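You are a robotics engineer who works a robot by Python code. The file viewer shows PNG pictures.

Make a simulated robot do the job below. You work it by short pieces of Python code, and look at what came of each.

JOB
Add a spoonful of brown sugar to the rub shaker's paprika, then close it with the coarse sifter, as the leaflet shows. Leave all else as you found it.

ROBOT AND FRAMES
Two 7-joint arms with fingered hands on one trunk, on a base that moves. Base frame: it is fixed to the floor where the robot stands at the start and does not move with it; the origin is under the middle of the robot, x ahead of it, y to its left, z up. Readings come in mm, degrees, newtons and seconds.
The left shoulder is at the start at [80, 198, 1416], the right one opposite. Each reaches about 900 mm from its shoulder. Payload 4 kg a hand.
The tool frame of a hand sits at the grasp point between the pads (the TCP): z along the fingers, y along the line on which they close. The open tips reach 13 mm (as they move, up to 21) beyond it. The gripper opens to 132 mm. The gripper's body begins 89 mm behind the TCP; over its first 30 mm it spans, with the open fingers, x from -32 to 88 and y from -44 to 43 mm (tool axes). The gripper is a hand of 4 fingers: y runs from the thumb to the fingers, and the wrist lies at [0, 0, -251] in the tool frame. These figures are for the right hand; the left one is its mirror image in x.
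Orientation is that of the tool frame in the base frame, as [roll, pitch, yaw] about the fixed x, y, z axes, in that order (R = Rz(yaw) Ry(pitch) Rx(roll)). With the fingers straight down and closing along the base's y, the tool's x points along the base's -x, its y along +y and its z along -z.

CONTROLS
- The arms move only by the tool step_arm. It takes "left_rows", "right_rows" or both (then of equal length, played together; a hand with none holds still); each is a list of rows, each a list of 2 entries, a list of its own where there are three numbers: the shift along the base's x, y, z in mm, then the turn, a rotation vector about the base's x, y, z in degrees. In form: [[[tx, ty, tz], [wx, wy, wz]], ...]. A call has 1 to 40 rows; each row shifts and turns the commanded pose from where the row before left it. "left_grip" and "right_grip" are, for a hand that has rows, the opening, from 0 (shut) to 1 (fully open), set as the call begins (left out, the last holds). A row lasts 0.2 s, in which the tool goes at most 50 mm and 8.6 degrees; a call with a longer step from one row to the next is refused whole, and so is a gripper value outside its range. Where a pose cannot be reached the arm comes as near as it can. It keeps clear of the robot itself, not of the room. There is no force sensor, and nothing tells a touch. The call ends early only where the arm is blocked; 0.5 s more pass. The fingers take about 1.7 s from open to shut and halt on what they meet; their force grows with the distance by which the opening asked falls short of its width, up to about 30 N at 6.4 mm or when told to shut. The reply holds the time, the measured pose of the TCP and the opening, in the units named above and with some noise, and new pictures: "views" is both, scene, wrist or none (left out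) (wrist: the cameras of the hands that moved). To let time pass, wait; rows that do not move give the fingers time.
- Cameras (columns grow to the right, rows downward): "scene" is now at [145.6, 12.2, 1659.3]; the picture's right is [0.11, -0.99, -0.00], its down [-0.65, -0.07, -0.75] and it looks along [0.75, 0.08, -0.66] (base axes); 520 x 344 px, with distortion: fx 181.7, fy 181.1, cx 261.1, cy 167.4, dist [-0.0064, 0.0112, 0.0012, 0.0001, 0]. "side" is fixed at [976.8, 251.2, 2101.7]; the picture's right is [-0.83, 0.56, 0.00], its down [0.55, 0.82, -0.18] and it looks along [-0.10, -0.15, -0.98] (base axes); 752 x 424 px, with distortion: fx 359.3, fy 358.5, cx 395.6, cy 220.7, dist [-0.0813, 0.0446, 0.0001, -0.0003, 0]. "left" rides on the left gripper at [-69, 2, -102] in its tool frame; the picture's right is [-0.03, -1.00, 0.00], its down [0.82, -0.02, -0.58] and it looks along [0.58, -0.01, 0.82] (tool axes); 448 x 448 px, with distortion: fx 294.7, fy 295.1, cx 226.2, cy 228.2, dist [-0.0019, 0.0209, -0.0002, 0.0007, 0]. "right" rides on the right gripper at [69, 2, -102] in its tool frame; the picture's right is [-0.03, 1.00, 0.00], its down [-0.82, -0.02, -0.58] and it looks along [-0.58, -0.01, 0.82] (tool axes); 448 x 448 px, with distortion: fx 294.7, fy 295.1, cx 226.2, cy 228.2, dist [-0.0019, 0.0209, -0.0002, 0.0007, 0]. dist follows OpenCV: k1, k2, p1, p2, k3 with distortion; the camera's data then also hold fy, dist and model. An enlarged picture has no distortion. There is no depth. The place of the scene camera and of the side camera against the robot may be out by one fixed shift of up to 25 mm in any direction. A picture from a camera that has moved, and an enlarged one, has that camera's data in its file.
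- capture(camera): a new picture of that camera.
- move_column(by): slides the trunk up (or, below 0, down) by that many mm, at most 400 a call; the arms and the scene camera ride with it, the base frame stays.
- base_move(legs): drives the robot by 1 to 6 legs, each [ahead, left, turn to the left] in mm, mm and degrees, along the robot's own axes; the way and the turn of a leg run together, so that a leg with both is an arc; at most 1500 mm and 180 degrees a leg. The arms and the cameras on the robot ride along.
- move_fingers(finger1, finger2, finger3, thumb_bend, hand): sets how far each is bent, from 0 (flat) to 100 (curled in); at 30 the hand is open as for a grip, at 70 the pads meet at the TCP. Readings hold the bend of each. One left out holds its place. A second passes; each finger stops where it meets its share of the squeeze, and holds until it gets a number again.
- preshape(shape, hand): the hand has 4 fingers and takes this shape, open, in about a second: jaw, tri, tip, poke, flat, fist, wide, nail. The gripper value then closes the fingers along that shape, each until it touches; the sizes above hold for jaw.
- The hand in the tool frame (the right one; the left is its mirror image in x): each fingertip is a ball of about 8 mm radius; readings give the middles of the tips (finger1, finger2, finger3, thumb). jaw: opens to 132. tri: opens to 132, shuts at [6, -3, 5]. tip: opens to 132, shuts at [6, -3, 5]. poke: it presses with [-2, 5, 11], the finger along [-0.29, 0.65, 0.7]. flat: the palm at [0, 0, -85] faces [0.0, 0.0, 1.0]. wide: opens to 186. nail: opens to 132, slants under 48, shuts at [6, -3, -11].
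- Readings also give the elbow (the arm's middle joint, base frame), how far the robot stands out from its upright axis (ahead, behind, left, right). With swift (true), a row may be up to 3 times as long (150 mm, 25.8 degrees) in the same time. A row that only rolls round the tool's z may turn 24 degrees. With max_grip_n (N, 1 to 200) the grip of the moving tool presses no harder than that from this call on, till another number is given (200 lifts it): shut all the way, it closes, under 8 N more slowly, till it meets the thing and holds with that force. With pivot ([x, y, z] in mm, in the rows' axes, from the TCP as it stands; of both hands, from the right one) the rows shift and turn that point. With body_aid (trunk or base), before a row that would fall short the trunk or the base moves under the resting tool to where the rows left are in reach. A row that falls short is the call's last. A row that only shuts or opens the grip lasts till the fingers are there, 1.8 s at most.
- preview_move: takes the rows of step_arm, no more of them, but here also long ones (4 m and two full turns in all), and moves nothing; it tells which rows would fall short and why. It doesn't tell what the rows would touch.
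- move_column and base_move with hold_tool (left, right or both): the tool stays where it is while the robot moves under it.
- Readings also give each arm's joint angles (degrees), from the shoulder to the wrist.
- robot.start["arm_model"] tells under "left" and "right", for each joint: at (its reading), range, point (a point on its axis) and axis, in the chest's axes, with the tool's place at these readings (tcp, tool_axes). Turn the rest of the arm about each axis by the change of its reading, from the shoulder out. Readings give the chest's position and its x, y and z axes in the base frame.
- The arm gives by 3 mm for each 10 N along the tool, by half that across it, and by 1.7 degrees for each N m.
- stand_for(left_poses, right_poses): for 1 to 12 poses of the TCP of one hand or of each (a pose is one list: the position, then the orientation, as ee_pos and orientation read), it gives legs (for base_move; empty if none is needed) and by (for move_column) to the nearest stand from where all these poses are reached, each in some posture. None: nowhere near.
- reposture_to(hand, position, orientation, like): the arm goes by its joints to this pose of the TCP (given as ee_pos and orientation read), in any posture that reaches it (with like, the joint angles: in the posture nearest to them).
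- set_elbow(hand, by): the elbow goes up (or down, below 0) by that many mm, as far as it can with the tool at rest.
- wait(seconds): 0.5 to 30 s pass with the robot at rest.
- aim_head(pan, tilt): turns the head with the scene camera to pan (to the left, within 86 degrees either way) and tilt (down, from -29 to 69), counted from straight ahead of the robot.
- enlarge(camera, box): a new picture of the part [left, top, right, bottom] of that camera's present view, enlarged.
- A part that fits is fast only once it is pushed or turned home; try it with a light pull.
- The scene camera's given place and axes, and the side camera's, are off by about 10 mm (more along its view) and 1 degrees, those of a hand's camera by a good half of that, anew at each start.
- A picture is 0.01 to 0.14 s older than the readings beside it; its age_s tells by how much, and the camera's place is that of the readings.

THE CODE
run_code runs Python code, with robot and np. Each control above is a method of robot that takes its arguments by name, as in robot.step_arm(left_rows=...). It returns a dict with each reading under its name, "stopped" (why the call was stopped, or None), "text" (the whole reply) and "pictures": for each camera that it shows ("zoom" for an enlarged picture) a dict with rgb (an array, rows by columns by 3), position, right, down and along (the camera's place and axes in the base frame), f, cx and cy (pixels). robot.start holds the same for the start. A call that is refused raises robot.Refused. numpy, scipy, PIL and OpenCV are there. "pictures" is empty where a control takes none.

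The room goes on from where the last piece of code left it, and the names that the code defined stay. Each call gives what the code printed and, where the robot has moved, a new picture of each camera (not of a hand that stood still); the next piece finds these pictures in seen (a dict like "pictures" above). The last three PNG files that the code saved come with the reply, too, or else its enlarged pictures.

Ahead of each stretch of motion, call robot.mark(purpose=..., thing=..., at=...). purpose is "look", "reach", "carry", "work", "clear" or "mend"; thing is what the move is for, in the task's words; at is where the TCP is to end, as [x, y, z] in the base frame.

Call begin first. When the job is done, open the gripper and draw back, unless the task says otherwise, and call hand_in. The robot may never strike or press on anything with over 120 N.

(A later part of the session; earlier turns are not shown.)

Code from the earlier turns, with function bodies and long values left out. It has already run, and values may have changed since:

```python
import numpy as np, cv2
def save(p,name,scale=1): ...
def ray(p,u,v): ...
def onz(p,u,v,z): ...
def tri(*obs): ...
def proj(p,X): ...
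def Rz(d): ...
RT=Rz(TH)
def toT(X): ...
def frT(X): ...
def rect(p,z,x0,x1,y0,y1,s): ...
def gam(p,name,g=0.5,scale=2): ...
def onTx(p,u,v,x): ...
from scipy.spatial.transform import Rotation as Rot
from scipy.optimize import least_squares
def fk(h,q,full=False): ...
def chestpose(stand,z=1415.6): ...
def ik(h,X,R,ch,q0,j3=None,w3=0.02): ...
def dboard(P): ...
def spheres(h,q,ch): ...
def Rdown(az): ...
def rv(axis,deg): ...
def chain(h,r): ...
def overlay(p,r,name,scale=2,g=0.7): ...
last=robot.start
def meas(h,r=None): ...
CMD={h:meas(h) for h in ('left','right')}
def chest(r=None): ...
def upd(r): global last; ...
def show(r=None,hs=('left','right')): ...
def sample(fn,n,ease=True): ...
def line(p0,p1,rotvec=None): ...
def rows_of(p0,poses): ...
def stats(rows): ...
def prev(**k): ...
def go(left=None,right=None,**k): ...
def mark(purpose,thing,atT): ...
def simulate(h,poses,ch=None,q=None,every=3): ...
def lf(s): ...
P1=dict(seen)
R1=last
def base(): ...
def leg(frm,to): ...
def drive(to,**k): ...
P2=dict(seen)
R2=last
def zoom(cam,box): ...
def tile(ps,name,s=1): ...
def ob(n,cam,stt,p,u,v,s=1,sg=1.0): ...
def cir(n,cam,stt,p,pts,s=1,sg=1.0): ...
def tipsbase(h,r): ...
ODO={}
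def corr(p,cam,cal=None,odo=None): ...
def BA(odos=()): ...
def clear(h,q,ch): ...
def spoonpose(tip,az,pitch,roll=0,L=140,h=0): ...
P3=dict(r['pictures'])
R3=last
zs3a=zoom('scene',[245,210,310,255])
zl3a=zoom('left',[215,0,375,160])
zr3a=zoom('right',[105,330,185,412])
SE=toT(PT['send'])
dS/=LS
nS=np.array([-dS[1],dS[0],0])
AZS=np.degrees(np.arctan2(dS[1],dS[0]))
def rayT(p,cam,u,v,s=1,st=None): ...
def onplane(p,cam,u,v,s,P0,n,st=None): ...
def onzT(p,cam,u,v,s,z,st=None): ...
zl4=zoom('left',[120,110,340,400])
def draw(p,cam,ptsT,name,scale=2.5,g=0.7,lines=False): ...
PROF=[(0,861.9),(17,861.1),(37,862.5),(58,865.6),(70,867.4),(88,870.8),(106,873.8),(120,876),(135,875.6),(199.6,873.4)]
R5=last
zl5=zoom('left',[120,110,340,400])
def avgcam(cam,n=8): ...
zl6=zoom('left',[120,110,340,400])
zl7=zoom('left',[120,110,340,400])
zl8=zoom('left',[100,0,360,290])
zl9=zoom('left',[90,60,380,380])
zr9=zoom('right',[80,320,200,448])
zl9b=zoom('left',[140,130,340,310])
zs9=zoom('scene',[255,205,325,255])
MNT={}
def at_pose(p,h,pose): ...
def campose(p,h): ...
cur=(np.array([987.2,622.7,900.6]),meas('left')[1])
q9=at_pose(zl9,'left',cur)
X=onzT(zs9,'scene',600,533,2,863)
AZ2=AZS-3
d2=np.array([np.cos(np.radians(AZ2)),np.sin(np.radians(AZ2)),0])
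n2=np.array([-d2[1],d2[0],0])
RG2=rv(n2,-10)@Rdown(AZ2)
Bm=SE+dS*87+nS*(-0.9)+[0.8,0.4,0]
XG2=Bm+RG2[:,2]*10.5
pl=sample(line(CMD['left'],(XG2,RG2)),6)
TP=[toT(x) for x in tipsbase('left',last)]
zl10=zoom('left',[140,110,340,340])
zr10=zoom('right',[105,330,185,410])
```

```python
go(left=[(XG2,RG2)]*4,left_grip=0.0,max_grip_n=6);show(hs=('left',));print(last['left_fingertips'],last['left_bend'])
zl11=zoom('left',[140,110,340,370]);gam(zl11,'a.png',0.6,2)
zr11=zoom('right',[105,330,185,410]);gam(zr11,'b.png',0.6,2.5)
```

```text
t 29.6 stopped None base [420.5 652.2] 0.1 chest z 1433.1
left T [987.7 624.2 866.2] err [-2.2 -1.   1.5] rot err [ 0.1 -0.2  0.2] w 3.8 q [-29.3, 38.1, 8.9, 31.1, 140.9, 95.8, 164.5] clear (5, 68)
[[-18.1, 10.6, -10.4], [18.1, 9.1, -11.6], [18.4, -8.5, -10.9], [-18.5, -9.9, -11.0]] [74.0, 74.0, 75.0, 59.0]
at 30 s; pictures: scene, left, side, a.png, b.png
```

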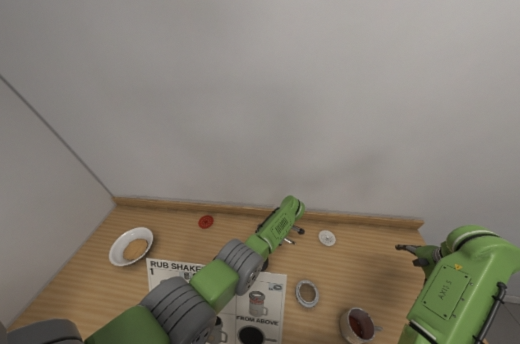

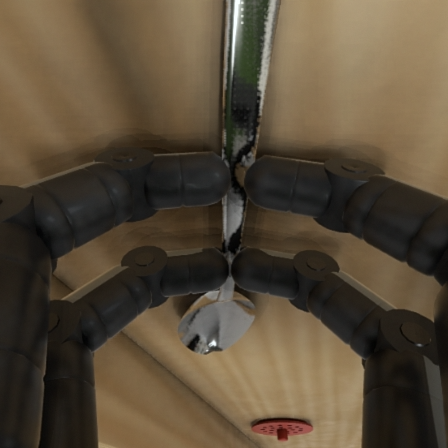

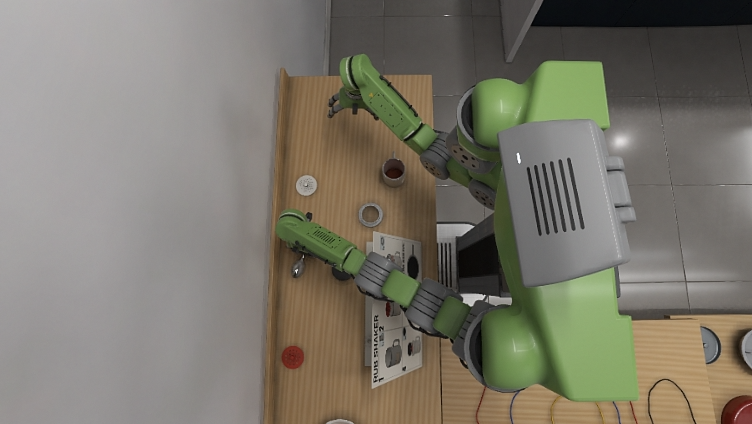

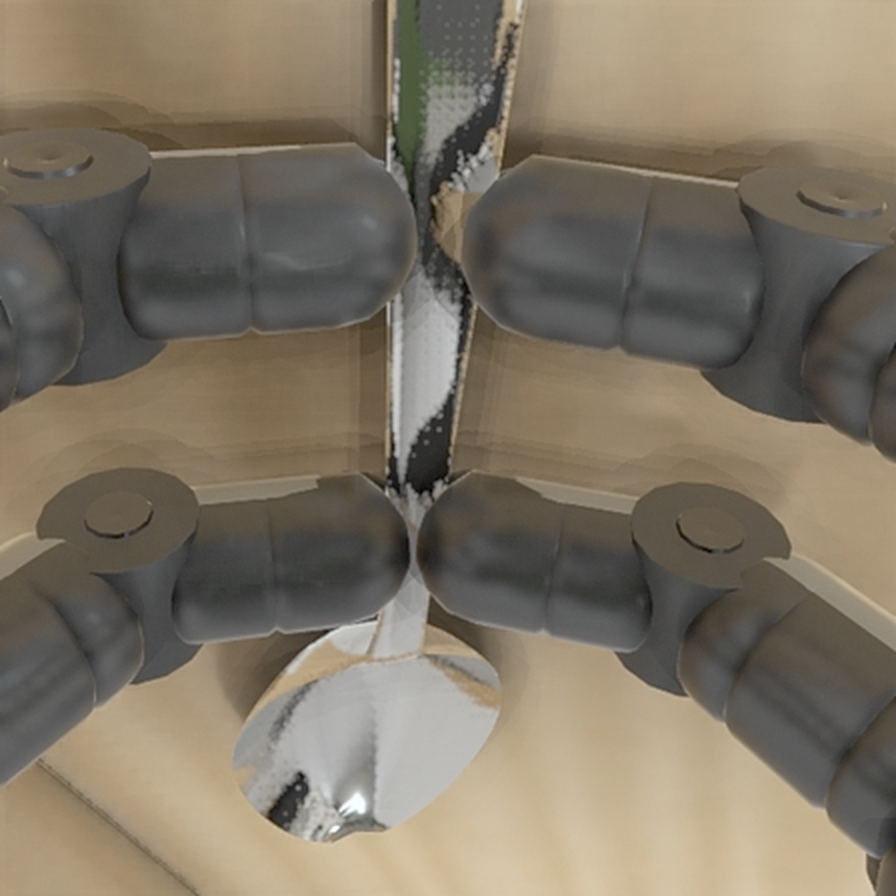

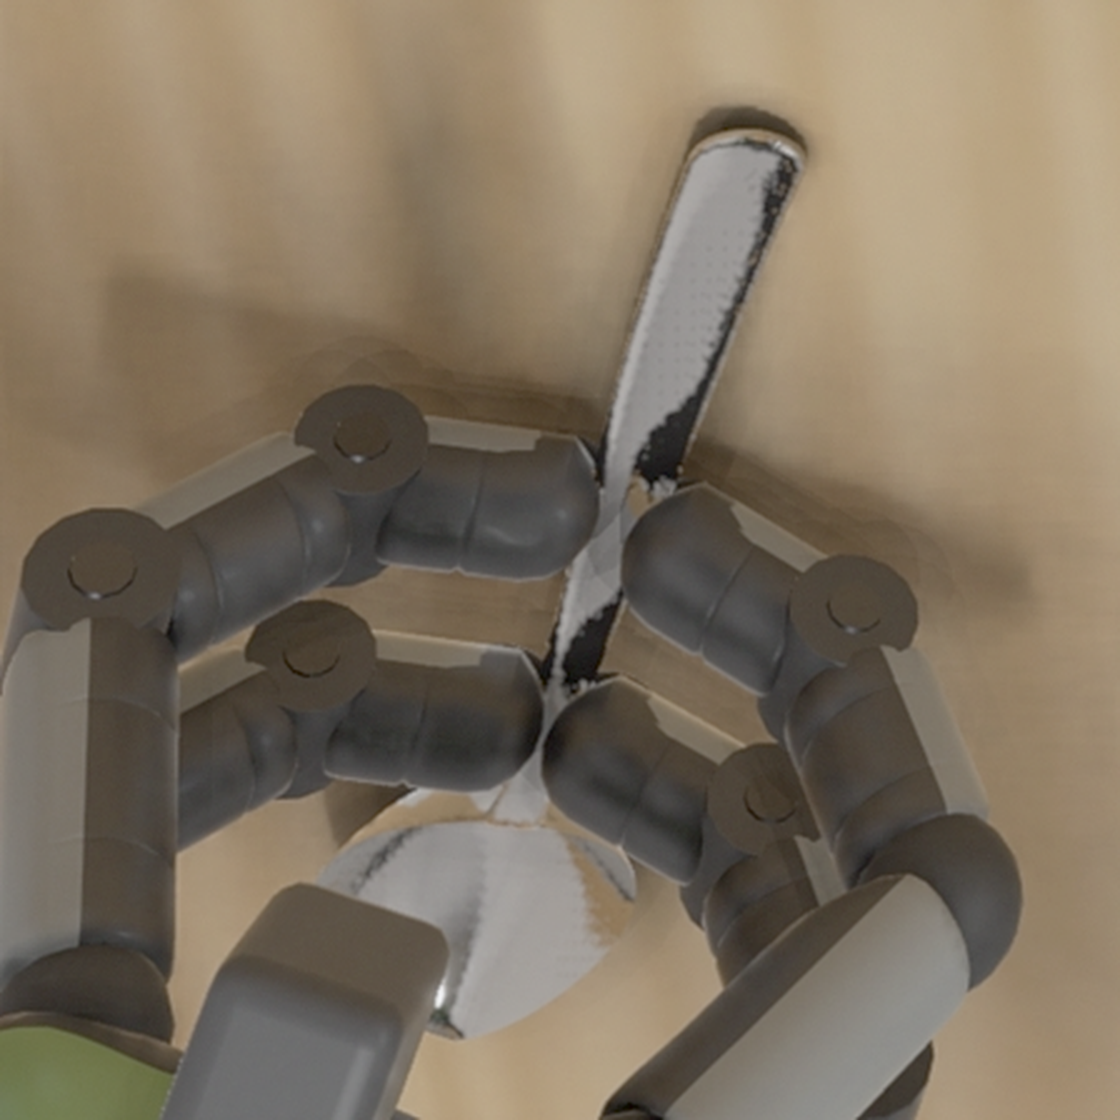

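```python
mark('carry','spoon',[760,1257,990])
pl=[(XG2+[0,0,z],RG2) for z in (4,10,18,26,34,42,48)]
go(left=pl);show(hs=('left',));print(last['left_fingertips'],last['left_bend'])
R12=last;zl12=zoom('left',[140,110,340,370]);gam(zl12,'a.png',0.6,2)
zr12=zoom('right',[70,325,190,445]);gam(zr12,'b.png',0.6,2.5)
zs12=zoom('scene',[245,205,315,255]);gam(zs12,'c.png',0.6,2)
```

```text
t 31.4 stopped None base [420.5 652.2] 0.1 chest z 1433.0
left T [986.9 624.4 913.8] err [-2.9 -0.7  1.1] rot err [ 0.  -0.2  0.1] w 3.0 q [-29.4, 30.5, 19.7, 37.8, 135.0, 109.0, 156.7] clear (8, 69)
[[-18.3, 7.4, -11.3], [18.1, 9.1, -11.6], [18.4, -8.5, -10.9], [-18.5, -9.9, -11.0]] [74.0, 74.0, 75.0, 59.0]
at 31 s; pictures: scene, left, side, a.png, b.png, c.png
```

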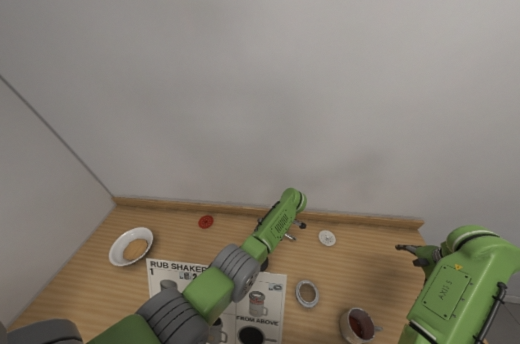

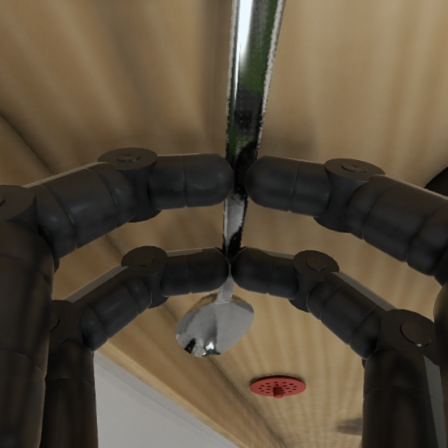

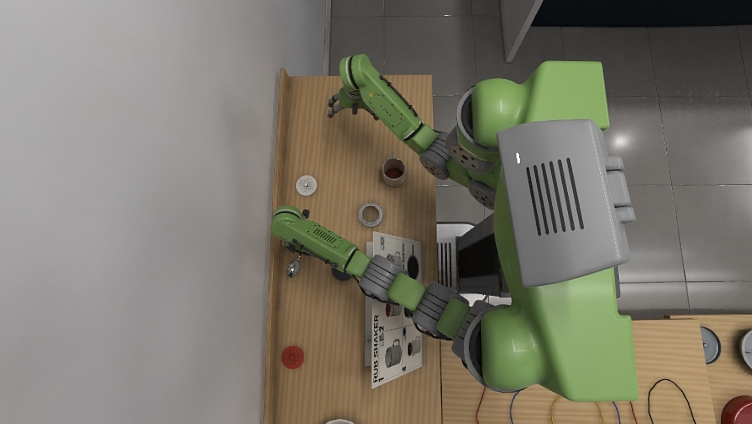

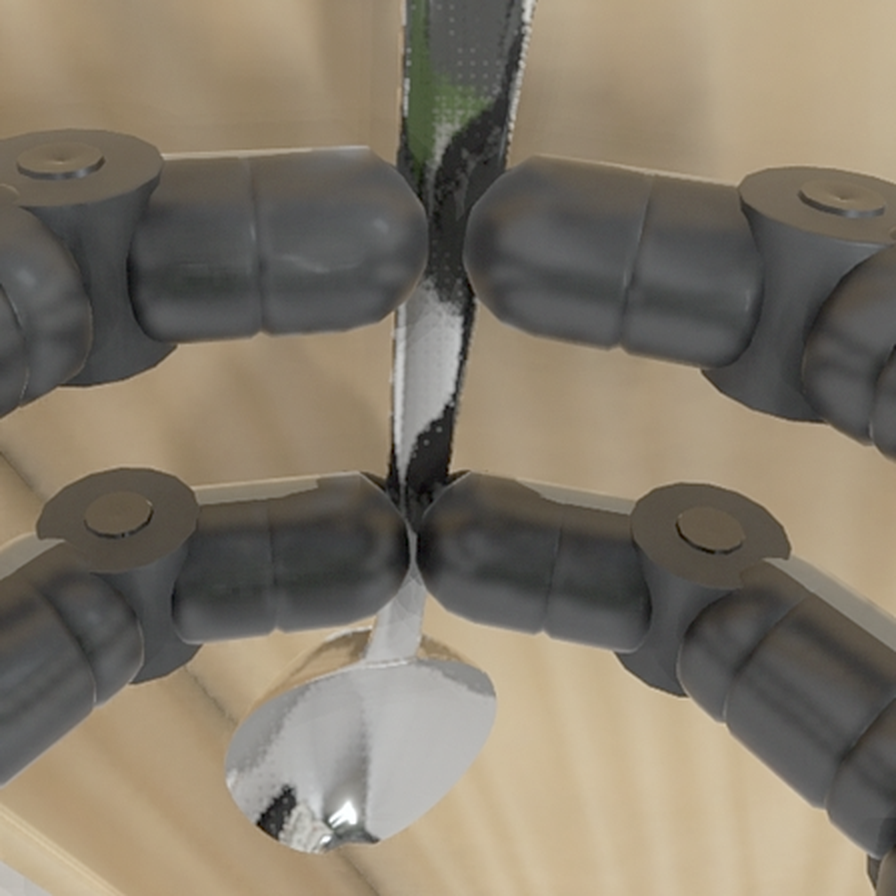

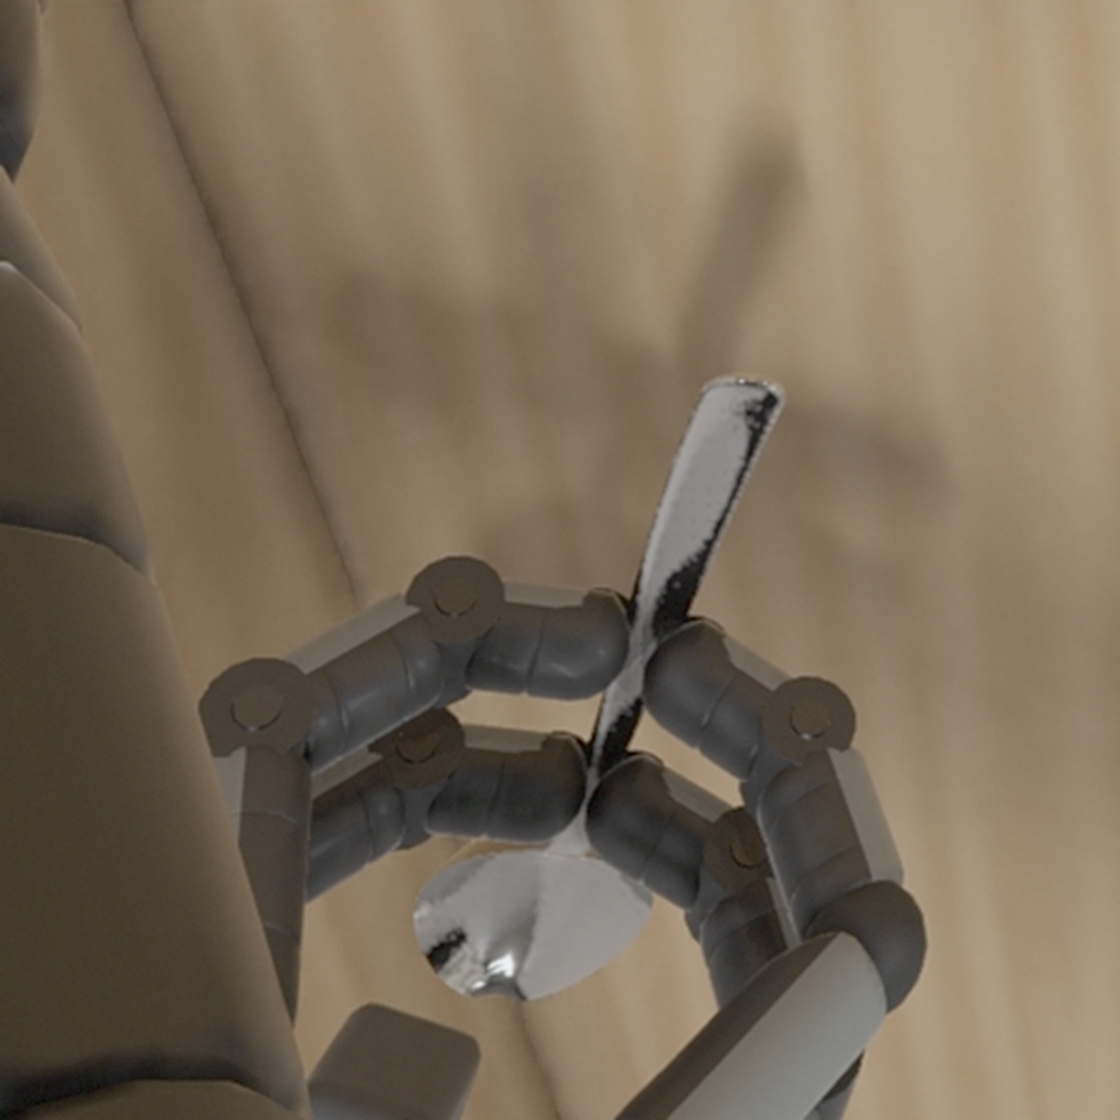

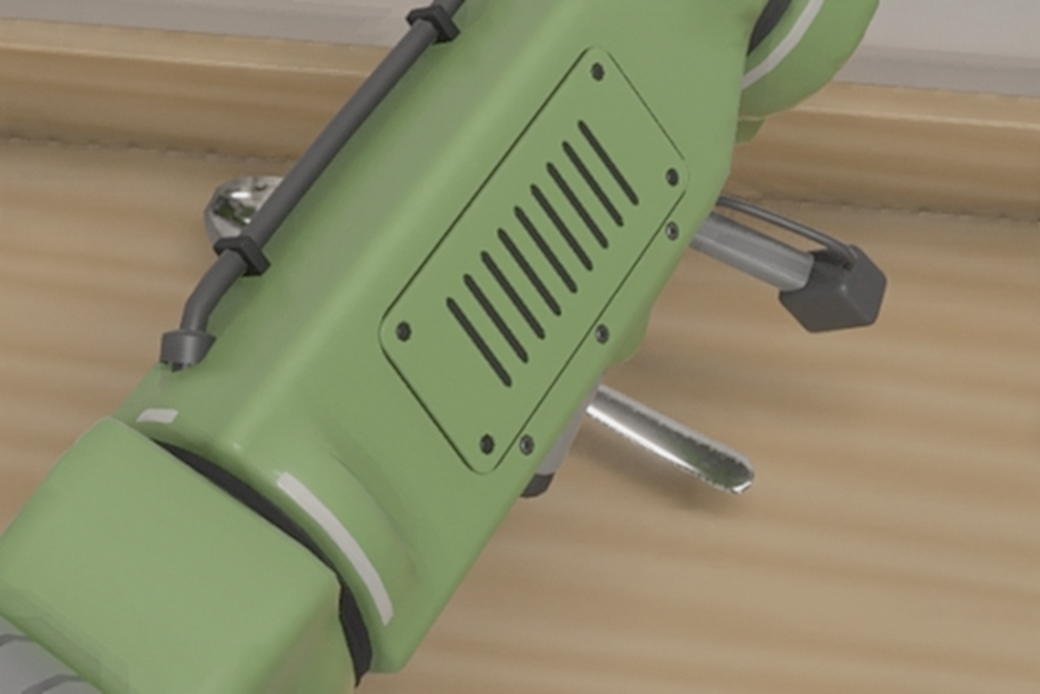

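```python
SO=np.r_[SE[:2],860.];RS0=np.stack([dS,nS,[0,0,1]],1)
plan=[(503,696),(460,725),(425,775),(405,830),(402,880),(412,935),(435,990),(462,1026),(495,1029),(525,1026),(565,990),(600,935),(620,870),(620,820),(605,765),(575,722),(542,698),(521,696)]
from scipy.interpolate import splprep,splev
def rimmodel(par):
    P=[]
    for u,v in plan:
        z=874.
        for _ in range(3):
            X=RS0.T@(onzT(zl3a,'left',u,v,2.5,z,3)-SO);t=X[0]-167
            z=860+par[0]+par[1]*t+par[2]*t*t/1000+par[3]*X[1]
        P.append([X[0],X[1],z-860])
    P=np.array(P);tck,_=splprep(np.vstack([P,P[:1]]).T,s=0.5,per=True);return np.array(splev(np.linspace(0,1,240),tck)).T
def curvedist(q,P3,pts,s):
    uv=(proj(q,P3@RT.T)+.5)*s-.5;pts=np.array(pts,float)
    a=uv[:-1];b=uv[1:]-a;t=np.clip(((pts[:,None]-a)*b).sum(-1)/((b*b).sum(-1)+1e-9),0,1)
    e=pts[:,None]-a-t[...,None]*b;d=np.linalg.norm(e,axis=-1);i=d.argmin(1);k=np.arange(len(pts))
    return d[k,i]*np.sign(e[k,i,0]*b[i,1]-e[k,i,1]*b[i,0])/s/q['f']*np.linalg.norm(P3.mean(0)@RT.T-q['position'])
views=[(corr(zs3a,'scene',odo=ODO[3]),[(270,312),(300,291),(350,287),(400,295),(450,322),(485,360),(498,395),(493,418),(465,442),(420,457),(380,459),(330,445),(285,408),(258,368),(252,345)],2.5),
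(corr(zr3a,'right',odo=ODO[3]),[(376,870),(400,822),(460,803),(620,848),(665,895),(678,945),(640,1010),(570,1049),(455,1028),(400,970)],2.5),
(corr(at_pose(zl5,'left',(np.array([987,622,877.6]),meas('left',R5)[1])),'left'),[(397,760),(420,715),(480,676),(600,675),(660,712),(686,760),(660,825),(600,868),(460,858),(415,810)],2.5)]
def f(x):
    M=rimmodel(x[:4]);E=[]
    for i,(q,pts,s) in enumerate(views): E.append(curvedist(q,SO+(M+x[4+3*i:7+3*i])@RS0.T,pts,s))
    return np.concatenate(E+[x[4:]*0.7])
s=least_squares(f,np.r_[14,0,0,0,np.zeros(9)]);print(np.round(s.x,3).tolist(),s.fun)
RIM=rimmodel(s.x[:4]);print(RIM[::20])
HND=np.array([[s_,0.3,z-860] for s_,z in PROF[:-1]])
```

```text
[13.608, -0.006, 1.534, -0.026, -0.543, 0.258, -0.005, -0.344, 0.035, -0.491, 0.689, -1.118, 1.003] [ 1.4 -0.8 -1.2 -1.  -0.3  0.1  0.2 -0.3  0.  -0.2 -0.7 -1.  -0.4 -0.1
 -0.2  0.1 -1.   0.1  0.3 -0.1 -0.2 -0.4 -0.5  0.6 -0.2 -0.2 -0.2 -0.1
  0.2  0.7  0.2 -0.5 -0.1  0.3  0.2 -0.4  0.2 -0.  -0.2  0.  -0.3  0.5
 -0.8  0.7]
[[135.2  -2.6  15.4]
 [144.  -13.4  14.9]
 [156.8 -19.3  14.3]
 [170.7 -20.2  14.1]
 [184.2 -16.4  14.4]
 [196.4  -9.2  15. ]
 [198.9   3.9  14.9]
 [190.   14.2  13.9]
 [177.2  20.2  13.2]
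 [163.3  21.9  13.1]
 [149.8  18.3  13.7]
 [138.6   9.8  14.8]]
at 31 s; pictures: none, as the robot has not moved
```

```python
HL=np.array(splev(np.linspace(0,1,80),splprep(HND.T,s=0.2)[0])).T
I3=(np.zeros(3),np.eye(3))
def fitspoon(pose,rimobs,hndobs,ptobs,x0):
    X,R=pose
    def f(x):
        Rs=Rot.from_rotvec(np.radians(x[3:])).as_matrix()@np.diag([1,-1,-1.])
        W=lambda P:X+(x[:3]+(P-[88,0,11])@Rs.T)@R.T
        E=[w*curvedist(q,W(RIM),pts,s) for q,pts,s,w in rimobs]+[w*curvedist(q,W(HL),pts,s) for q,pts,s,w in hndobs]
        for q,P,u,v,s,w in ptobs:
            Y=W(np.array(P,float))@RT.T;E.append(w*((proj(q,Y)[0]+.5)*s-.5-[u,v])/s/q['f']*np.linalg.norm(Y-q['position']))
        E.append((x[:3]-[0,0,-5])*[0.3,0.7,0.7])
        return np.concatenate(E)
    s=least_squares(f,x0);print('fit',s.x,'res',s.fun);return s.x
def setspoon(x):
    global SPX,RSH,TSH
    SPX=x;RSH=Rot.from_rotvec(np.radians(x[3:])).as_matrix()@np.diag([1,-1,-1.]);TSH=x[:3]-RSH@[88,0,11]
cur=(np.array([987.6,624.4,913.4]),meas('left')[1])
ql=corr(at_pose(zl12,'left',cur),'left');qr=corr(zr12,'right');qs=corr(zs12,'scene')
x=fitspoon(cur,[(ql,[(370,665),(420,658),(470,672),(496,710),(480,765),(440,812),(380,842),(320,853),(270,833),(235,795),(226,760),(245,718),(300,682)],2,2),
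 (qr,[(414,915),(440,870),(490,851),(630,875),(652,905),(625,955),(570,990),(520,1000),(465,995),(430,960)],2.5,0.7)],
 [(ql,[(468,2),(460,100),(427,400),(421,470),(398,630)],2,2)],[(qr,HND[0],745,382,2.5,0.7),(qs,HND[0],750,484,2,0.5)],np.array([0,0,-5,20,10,0.]))
setspoon(x)
Rw=cur[1]@RSH;print('spoon axes in T',np.round(Rw,3).tolist(),Rot.from_matrix(Rw).as_euler('xyz',degrees=True))
def spoonW(pose,P): return pose[0]+(TSH+np.atleast_2d(P)@RSH.T)@pose[1].T
draw(at_pose(zl12,'left',cur),'left',np.vstack([spoonW(cur,RIM[::4]),spoonW(cur,HL[::3])]),'a.png',2)
draw(zr12,'right',np.vstack([spoonW(cur,RIM[::4]),spoonW(cur,HL[::3])]),'b.png',2);
```

```text
fit [ 2.6 -0.1 -4.1 -9.2 -9.3  4.1] res [ 3.   1.1  0.6  1.1 -0.3 -2.3 -0.8 -1.2 -1.  -1.  -1.  -1.4  0.4  1.6
 -1.8 -2.6 -4.  -3.7  0.4  1.4  2.9  3.5  3.8 -1.1 -0.2  0.6  1.1  1.2
 -0.2  0.8 -0.5 -1.   0.8 -0.   0.7]
spoon axes in T [[0.388, -0.909, -0.151], [0.922, 0.386, 0.042], [0.02, -0.155, 0.988]] [-8.9 -1.1 67.2]
at 31 s; pictures: a.png, b.png
```

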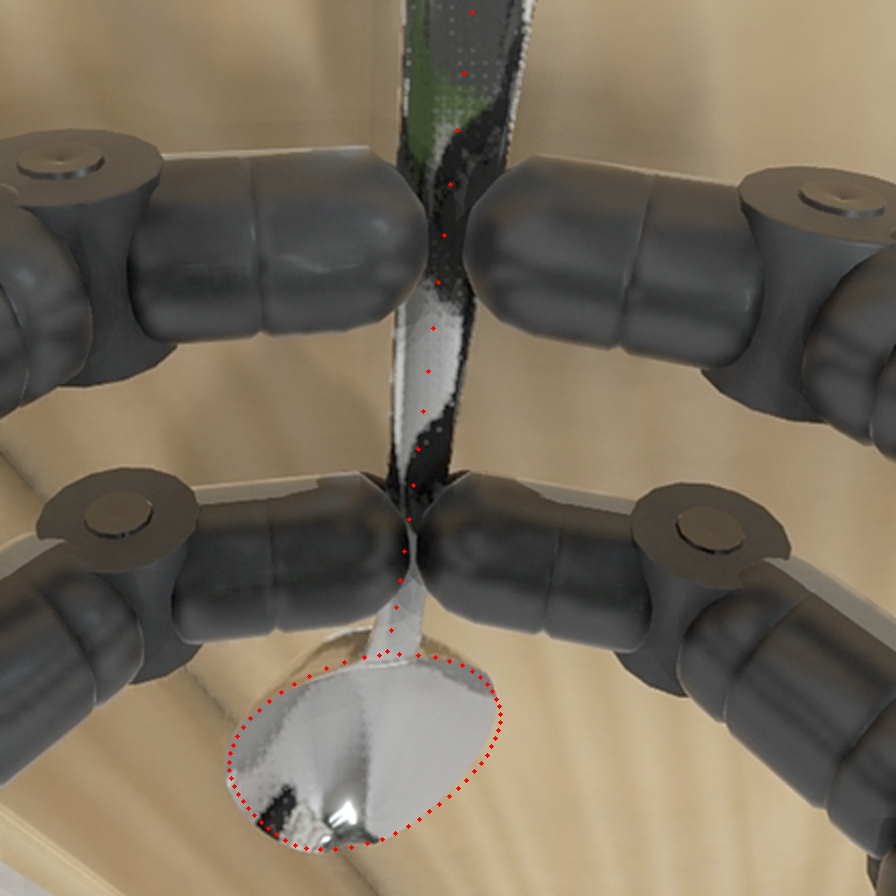

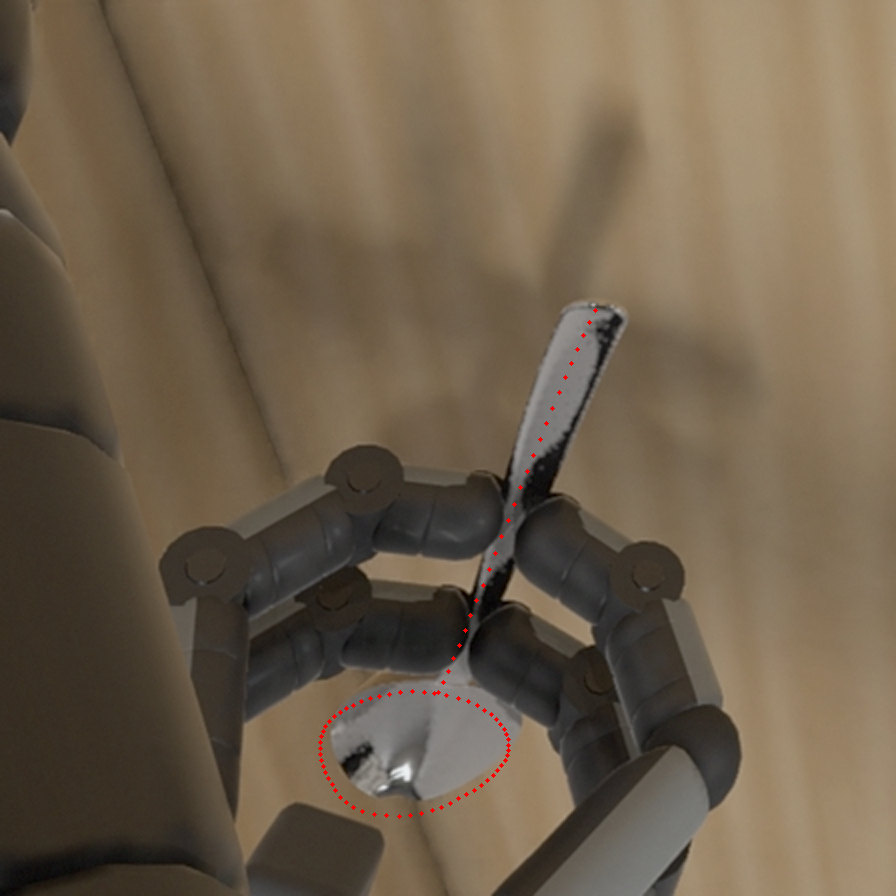

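```python
zl12b=zoom('left',[165,275,275,370]);gam(zl12b,'a.png',0.8,2.5)
zd12=zoom('side',[270,240,330,290]);gam(zd12,'b.png',0.8,1.5)
```

```text
at 31 s; pictures: a.png, b.png
```

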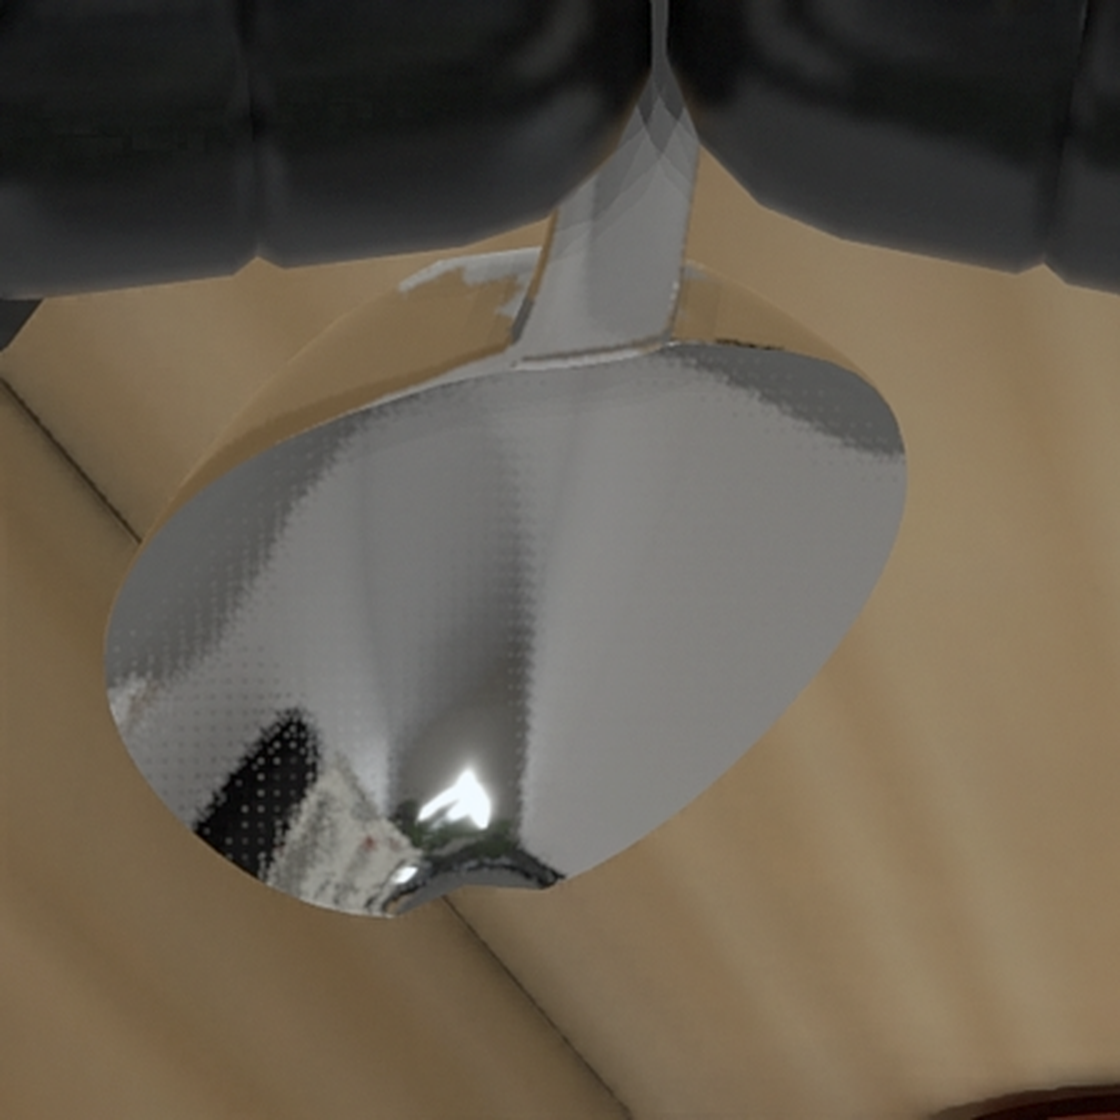

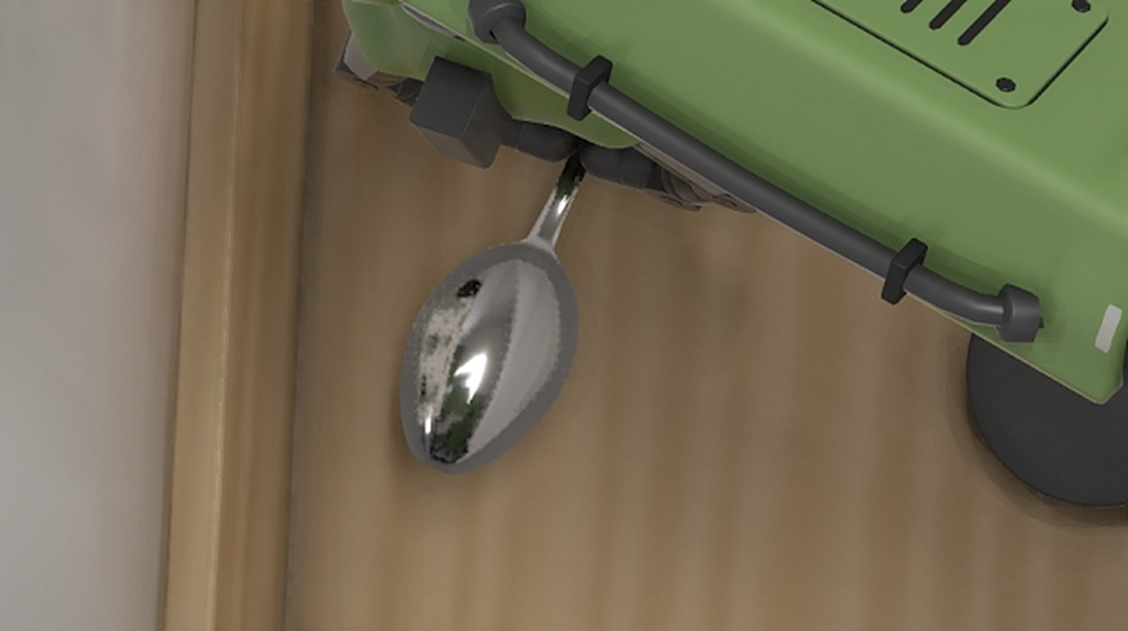

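```python
qlb=corr(at_pose(zl12b,'left',cur),'left');qd=corr(zd12,'side')
def shifted(q,d): q=dict(q);q['position']=q['position']+frT(d);return q
rimL=[(900,430),(907,480),(880,580),(800,695),(700,795),(600,862),(340,912),(260,880),(170,805),(115,720),(105,650),(130,565),(200,490),(300,430),(400,395),(500,368),(700,342),(800,352),(870,385)]
rimD=[(401,380),(412,320),(445,275),(490,246),(565,270),(578,320),(565,385),(520,435),(470,468),(420,462),(404,420)]
rimR=[(414,915),(440,870),(490,851),(630,875),(652,905),(625,955),(570,990),(520,1000),(465,995),(430,960)]
def f(x):
    X,R=cur;Rs=Rot.from_rotvec(np.radians(x[3:6])).as_matrix()@np.diag([1,-1,-1.])
    W=lambda P:X+(x[:3]+(P-[88,0,11])@Rs.T)@R.T
    q1=shifted(qr,x[6:9]);q2=shifted(qd,x[9:12])
    E=[2*curvedist(qlb,W(RIM),rimL,2.5),2*curvedist(ql,W(HL),[(468,2),(460,100),(427,400),(421,470)],2),curvedist(q1,W(RIM),rimR,2.5),curvedist(q2,W(RIM),rimD,1.5)]
    for q,P,u,v,s,w in [(q1,HND[0],745,382,2.5,1),(qlb,[135,0.4,15.4],592,355,2.5,1),(q2,[135,0.4,15.4],540,247,1.5,1)]:
        Y=W(np.array(P,float))@RT.T;E.append(w*((proj(q,Y)[0]+.5)*s-.5-[u,v])/s/q['f']*np.linalg.norm(Y-q['position']))
    E+= [(x[:3]-[0,0,-5])*[0.3,0.7,0.7],x[6:]*0.3]
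    return np.concatenate(E)
s=least_squares(f,np.r_[0,0,-5,-15,-9,3,np.zeros(6)]);print(s.x,s.fun)
setspoon(s.x[:6]);Rw=cur[1]@RSH;print(Rot.from_matrix(Rw).as_euler('xyz',degrees=True))
draw(at_pose(zl12b,'left',cur),'left',np.vstack([spoonW(cur,RIM[::4]),spoonW(cur,HL[::3])]),'a.png',2);
```

```text
[  0.4   0.2  -7.2 -11.2 -10.2   3.9   1.7   0.2   3.7   2.5  -0.5   1.4] [-0.7  0.7  1.6  0.7 -0.5 -0.8 -0.6 -0.4 -0.1  0.  -0.2 -1.5 -1.5 -0.4
  1.2  1.9  0.6 -0.8 -1.5 -0.4  0.3  0.7  1.2  0.3 -1.1 -1.  -0.1 -0.5
 -0.6 -1.2 -0.3 -0.2  0.8  0.3 -0.7 -0.5  0.   0.4  0.  -0.4  0.8  0.3
  0.   1.1  1.4 -0.4 -0.7 -0.8 -0.4 -1.3  0.1  0.1 -1.6  0.5  0.1  1.1
  0.7 -0.1  0.4]
[-10.9  -0.3  67.2]
at 31 s; pictures: a.png
```

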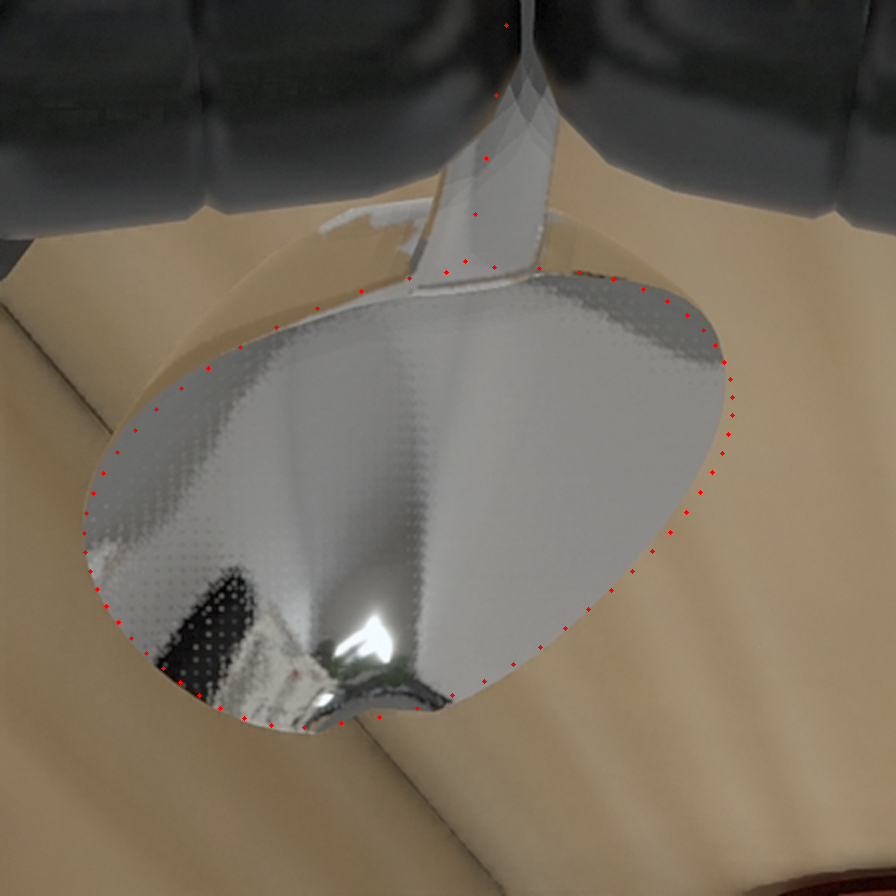

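```python
go(left=[(XG2+[0,0,z],RG2) for z in (49,51,53)],left_grip=0.0,max_grip_n=10);show(hs=('left',));print(last['left_fingertips'])
zl13=zoom('left',[165,275,275,370]);cur=CMD['left']
draw(at_pose(zl13,'left',cur),'left',np.vstack([spoonW(cur,RIM[::4]),spoonW(cur,HL[::3])]),'a.png',2);
```

```text
t 32.5 stopped None base [420.5 652.2] 0.1 chest z 1433.0
left T [988.8 625.2 918.3] err [-1.   0.   0.6] rot err [ 0.1 -0.1  0.1] w 3.0 q [-29.3, 30.2, 20.5, 38.0, 134.4, 110.2, 155.9] clear (9, 68)
[[-18.3, 7.4, -11.3], [18.1, 9.1, -11.6], [18.4, -8.5, -10.9], [-18.5, -9.9, -11.0]]
at 32 s; pictures: scene, left, side, a.png
```

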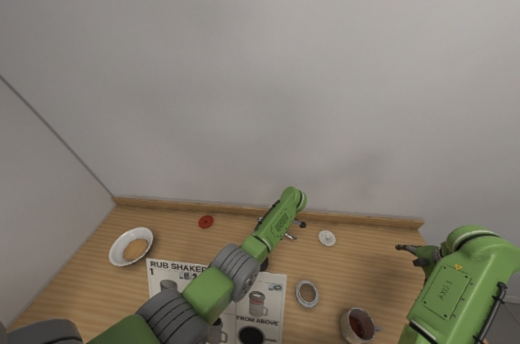

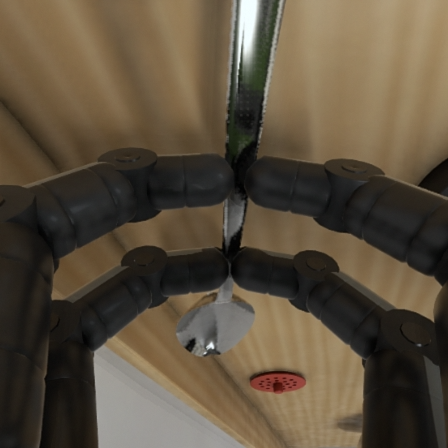

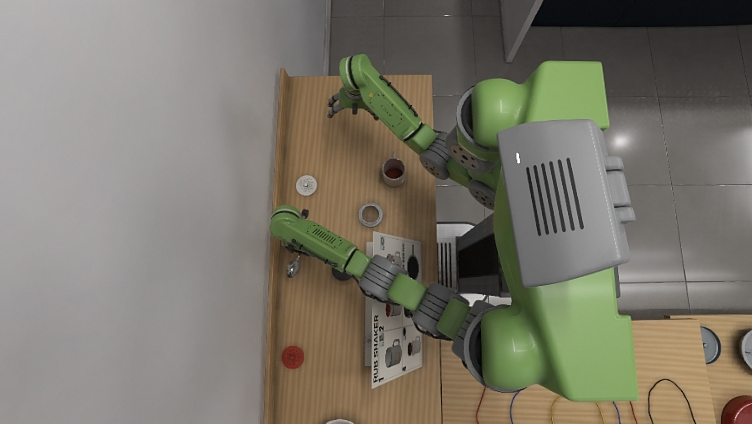

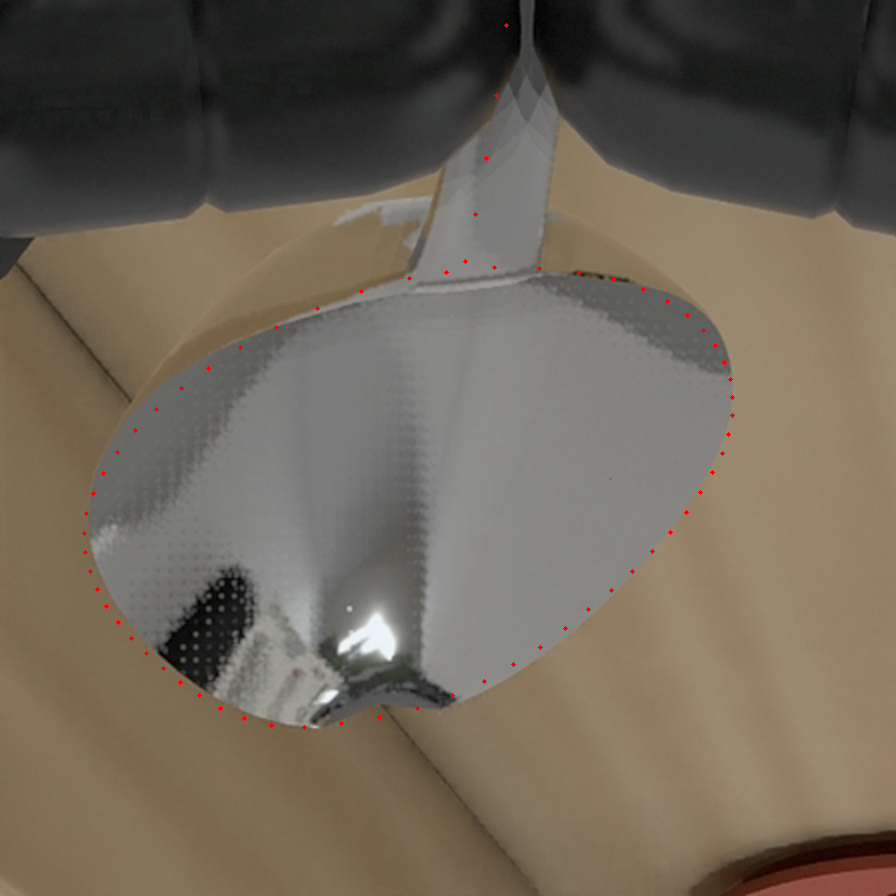

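```python
from scipy.interpolate import PchipInterpolator,CubicSpline
setspoon(np.array([0.4,0.2,-7.0,-11.7,-10.2,3.6]))
TIP=np.array([199.6,0.4,14.])
def Rsp(az,pitch,roll): return Rot.from_euler('xyz',[roll,pitch,az],degrees=True).as_matrix()
def hand_for(P,az,pitch,roll=0,ref=TIP):
    Rh=Rsp(az,pitch,roll)@RSH.T
    return np.array(P,float)-Rh@(TSH+RSH@np.array(ref,float)),Rh
def sp_of(pose,ref=TIP):
    e=Rot.from_matrix(pose[1]@RSH).as_euler('xyz',degrees=True);return np.r_[spoonW(pose,ref)[0],e[2],e[1],e[0]]
def sp_path(W,T=None,ref=TIP,kind='cubic'):
    W=np.array(W,float)
    if T is None: T=np.r_[0,np.cumsum(np.linalg.norm(np.diff(W,axis=0)*[1,1,1,2,2,2],axis=1))]
    T=np.array(T,float);T=T/T[-1];c=CubicSpline(T,W,bc_type='natural') if kind=='cubic' else PchipInterpolator(T,W)
    return lambda s:(lambda w:hand_for(w[:3],w[3],w[4],w[5],ref))(c(s))
def sim2(h,poses,every=3,ch=None):
    ch=ch or chest();q=np.array(last[h+'_joint angles'],float);q2=q.copy();q3=q.copy()
    for i,(X,R) in enumerate(poses):
        if i%every==0 or i==len(poses)-1:
            q,e=ik(h,X,R,ch,q);q2,e2=ik(h,X,R,ch,q,j3=q[2]-15);q3,e3=ik(h,X,R,ch,q,j3=q[2]+15)
            print(i,np.array(X),q,round(e,1),clear(h,q,ch),clear(h,q2,ch)[0],clear(h,q3,ch)[0])
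BC=np.array([852.7,1257,0.]);AZB=5
dB=np.array([np.cos(np.radians(AZB)),np.sin(np.radians(AZB)),0])
w0=sp_of(CMD['left']);print(w0)
W=[w0,[1025,790,1040,60,3,-6],[990,1010,1085,40,8,0],[900,1200,1010,15,25,0],np.r_[BC-28*dB+[0,0,930],AZB,38,0]]
pl=sample(sp_path(W),28)
sim2('left',pl,2);prev(left=pl)
print(np.array([spoonW(p,TIP)[0] for p in pl[::3]]))
```

```text
[1032.   727.6  927.9   67.3   -0.2  -11.3]
0 [989.1 627.2 922.6] [-28.9  29.3  25.3  33.3 135.2 109.2 155.7] 0.0 (18, 65) 4 44
2 [983.6 644.  961.4] [-27.1  24.3  31.7  39.7 129.2 122.  143.5] 0.0 (23, 67) 9 47
4 [ 974.5  674.3 1014. ] [-24.   19.7  38.7  46.7 117.3 140.8 123.1] 0.0 (35, 67) 17 56
6 [ 963.6  716.3 1053.2] [-19.9  15.4  45.   51.9  99.  162.   95.9] 0.0 (41, 70) 41 64
8 [ 950.3  771.3 1077. ] [-14.4   4.8  66.3  40.6  98.1 162.   85.4] 0.0 (67, 77) 67 95
10 [ 934.2  835.1 1088.5] [ -7.3  -3.5  77.9  37.4  96.8 162.   72.5] 0.0 (77, 90) 77 105
12 [ 915.3  903.3 1091.4] [  1.2  -9.6  82.8  39.4  95.6 162.   57.5] 0.0 (78, 105) 78 94
14 [ 893.4  971.7 1089.3] [ 10.6 -12.4  83.1  42.7  95.  162.   41.3] 0.0 (73, 122) 73 89
16 [ 868.9 1037.  1083.5] [ 20.1 -11.4  80.3  44.4  94.5 162.   24.7] 0.0 (67, 139) 67 81
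18 [ 842.5 1097.1 1073.6] [ 28.5  -7.1  74.5  44.9  93.3 162.    8.9] 0.0 (60, 153) 60 62
20 [ 814.6 1149.6 1058.6] [ 35.2  -0.8  65.1  46.4  90.6 162.   -5.3] 0.0 (47, 165) 47 70
22 [ 785.  1192.1 1037.7] [ 40.1   6.4  51.2  51.4  86.6 162.  -17.4] 0.0 (27, 176) 27 47
24 [ 754.4 1225.7 1011.8] [ 43.6  10.9  42.7  50.7  90.8 152.2 -17.5] 0.0 (16, 186) 6 33
26 [ 734.2 1245.3  992.9] [ 45.4  12.8  39.4  47.4  94.4 144.  -15.1] 0.0 (13, 193) 4 28
27 [ 731.7 1247.6  990.5] [ 45.6  13.1  39.   47.   94.8 143.  -14.8] 0.0 (13, 194) 4 28
[(28, np.float64(36.0), np.float64(3.9))]
every row is in reach
left fingertips at the last pose, as now bent (base frame): [[1282.0, 633.0, 1008.0], [1311.0, 618.0, 991.0], [1319.0, 633.0, 994.0], [1291.0, 648.0, 1011.0]]
[[1031.8  729.5  932.6]
 [1028.6  757.5  995.4]
 [1022.7  810.5 1056.3]
 [1012.8  888.7 1084.5]
 [ 997.2  978.5 1087.9]
 [ 974.1 1065.4 1075.6]
 [ 942.4 1140.3 1050.5]
 [ 901.4 1198.6 1011.4]
 [ 851.5 1238.3  958.9]
 [ 824.8 1254.6  930. ]]
at 32 s; pictures: scene, side
```

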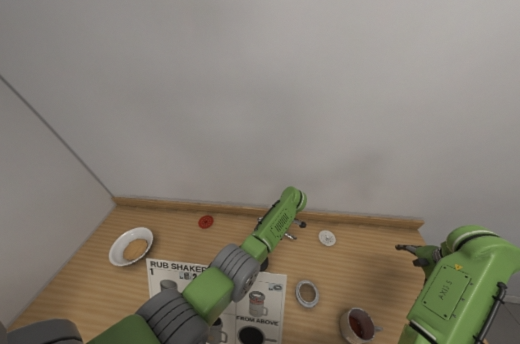

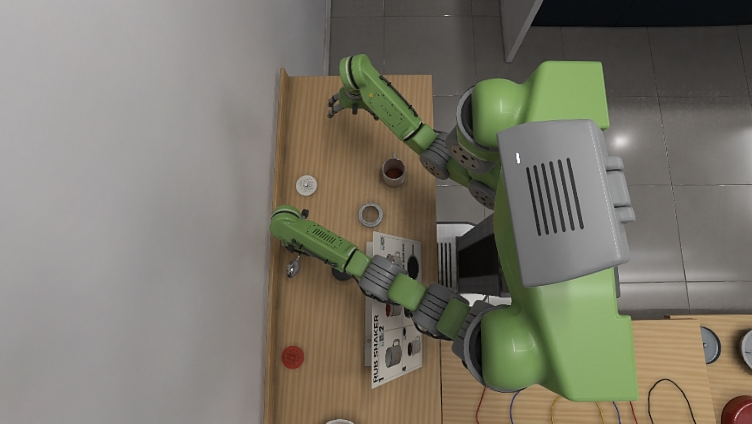

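```python
SC=[(-28,930,38),(-25,872,40),(10,871,35),(38,873,29),(52,888,20),(62,908,8),(55,945,0),(50,1000,0)]
ch=chest()
for az in (-60,-40,-20,0,20,40,60,80):
    d=np.array([np.cos(np.radians(az)),np.sin(np.radians(az)),0]);q=np.array([45,20,30,40,110,130,az-10.]);o=[]
    for r_,z,p in SC:
        X,R=hand_for(BC+r_*d+[0,0,z],az,p);q,e=ik('left',X,R,ch,q);q2,e2=ik('left',X,R,ch,q,j3=q[2]-12)
        o.append('%d/%d%s'%(clear('left',q,ch)[0],clear('left',q2,ch)[0],'!%d'%e if e>1 else ''))
    print(az,o,q)
```

```text
-60 ['36/31', '18/14', '13/8', '14/9', '31/27', '59/54', '83/78', '97/90'] [ 61.6  24.1  33.4  41.4 156.8 114.7 -64.3]
-40 ['27/21', '9/4', '4/-1', '4/0', '21/16', '45/41', '71/67', '84/78'] [ 61.3  12.   41.5  49.5 154.5 113.8 -43.3]
-20 ['19/12', '1/-4', '-4/-8', '-3/-8', '11/7', '33/28', '56/51', '69/64'] [ 59.2   2.   47.8  55.8 150.7 112.2 -21. ]
0 ['13/6', '-4/-9', '-4/-10', '-4/-9', '3/-2', '22/16', '43/38', '58/51'] [ 55.3  -5.1  52.1  60.1 144.9 111.7   2.3]
20 ['13/11', '1/-5', '7/0', '7/0', '-2/-8', '7/3', '22/18', '41/35'] [ 50.2  -8.2  53.8  61.8 137.3 113.6  25.2]
40 ['36/36', '16/5', '26/14', '25/13', '2/-5', '-5/-10', '0/-5', '24/16'] [ 44.9  -6.5  52.9  60.9 128.9 118.5  46.6]
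60 ['53/53', '35/23', '51/38', '49/36', '15/5', '-14/-21', '-13/-21', '11/1'] [ 40.5  -0.6  49.4  57.4 121.3 125.2  65.8]
80 ['60/60', '62/48', '90/93', '92/101', '33/22', '-7/-15', '-19/-29', '3/-8'] [ 37.9   8.7  43.7  51.7 116.  131.6  83.9]
at 32 s; pictures: none, as the robot has not moved
```

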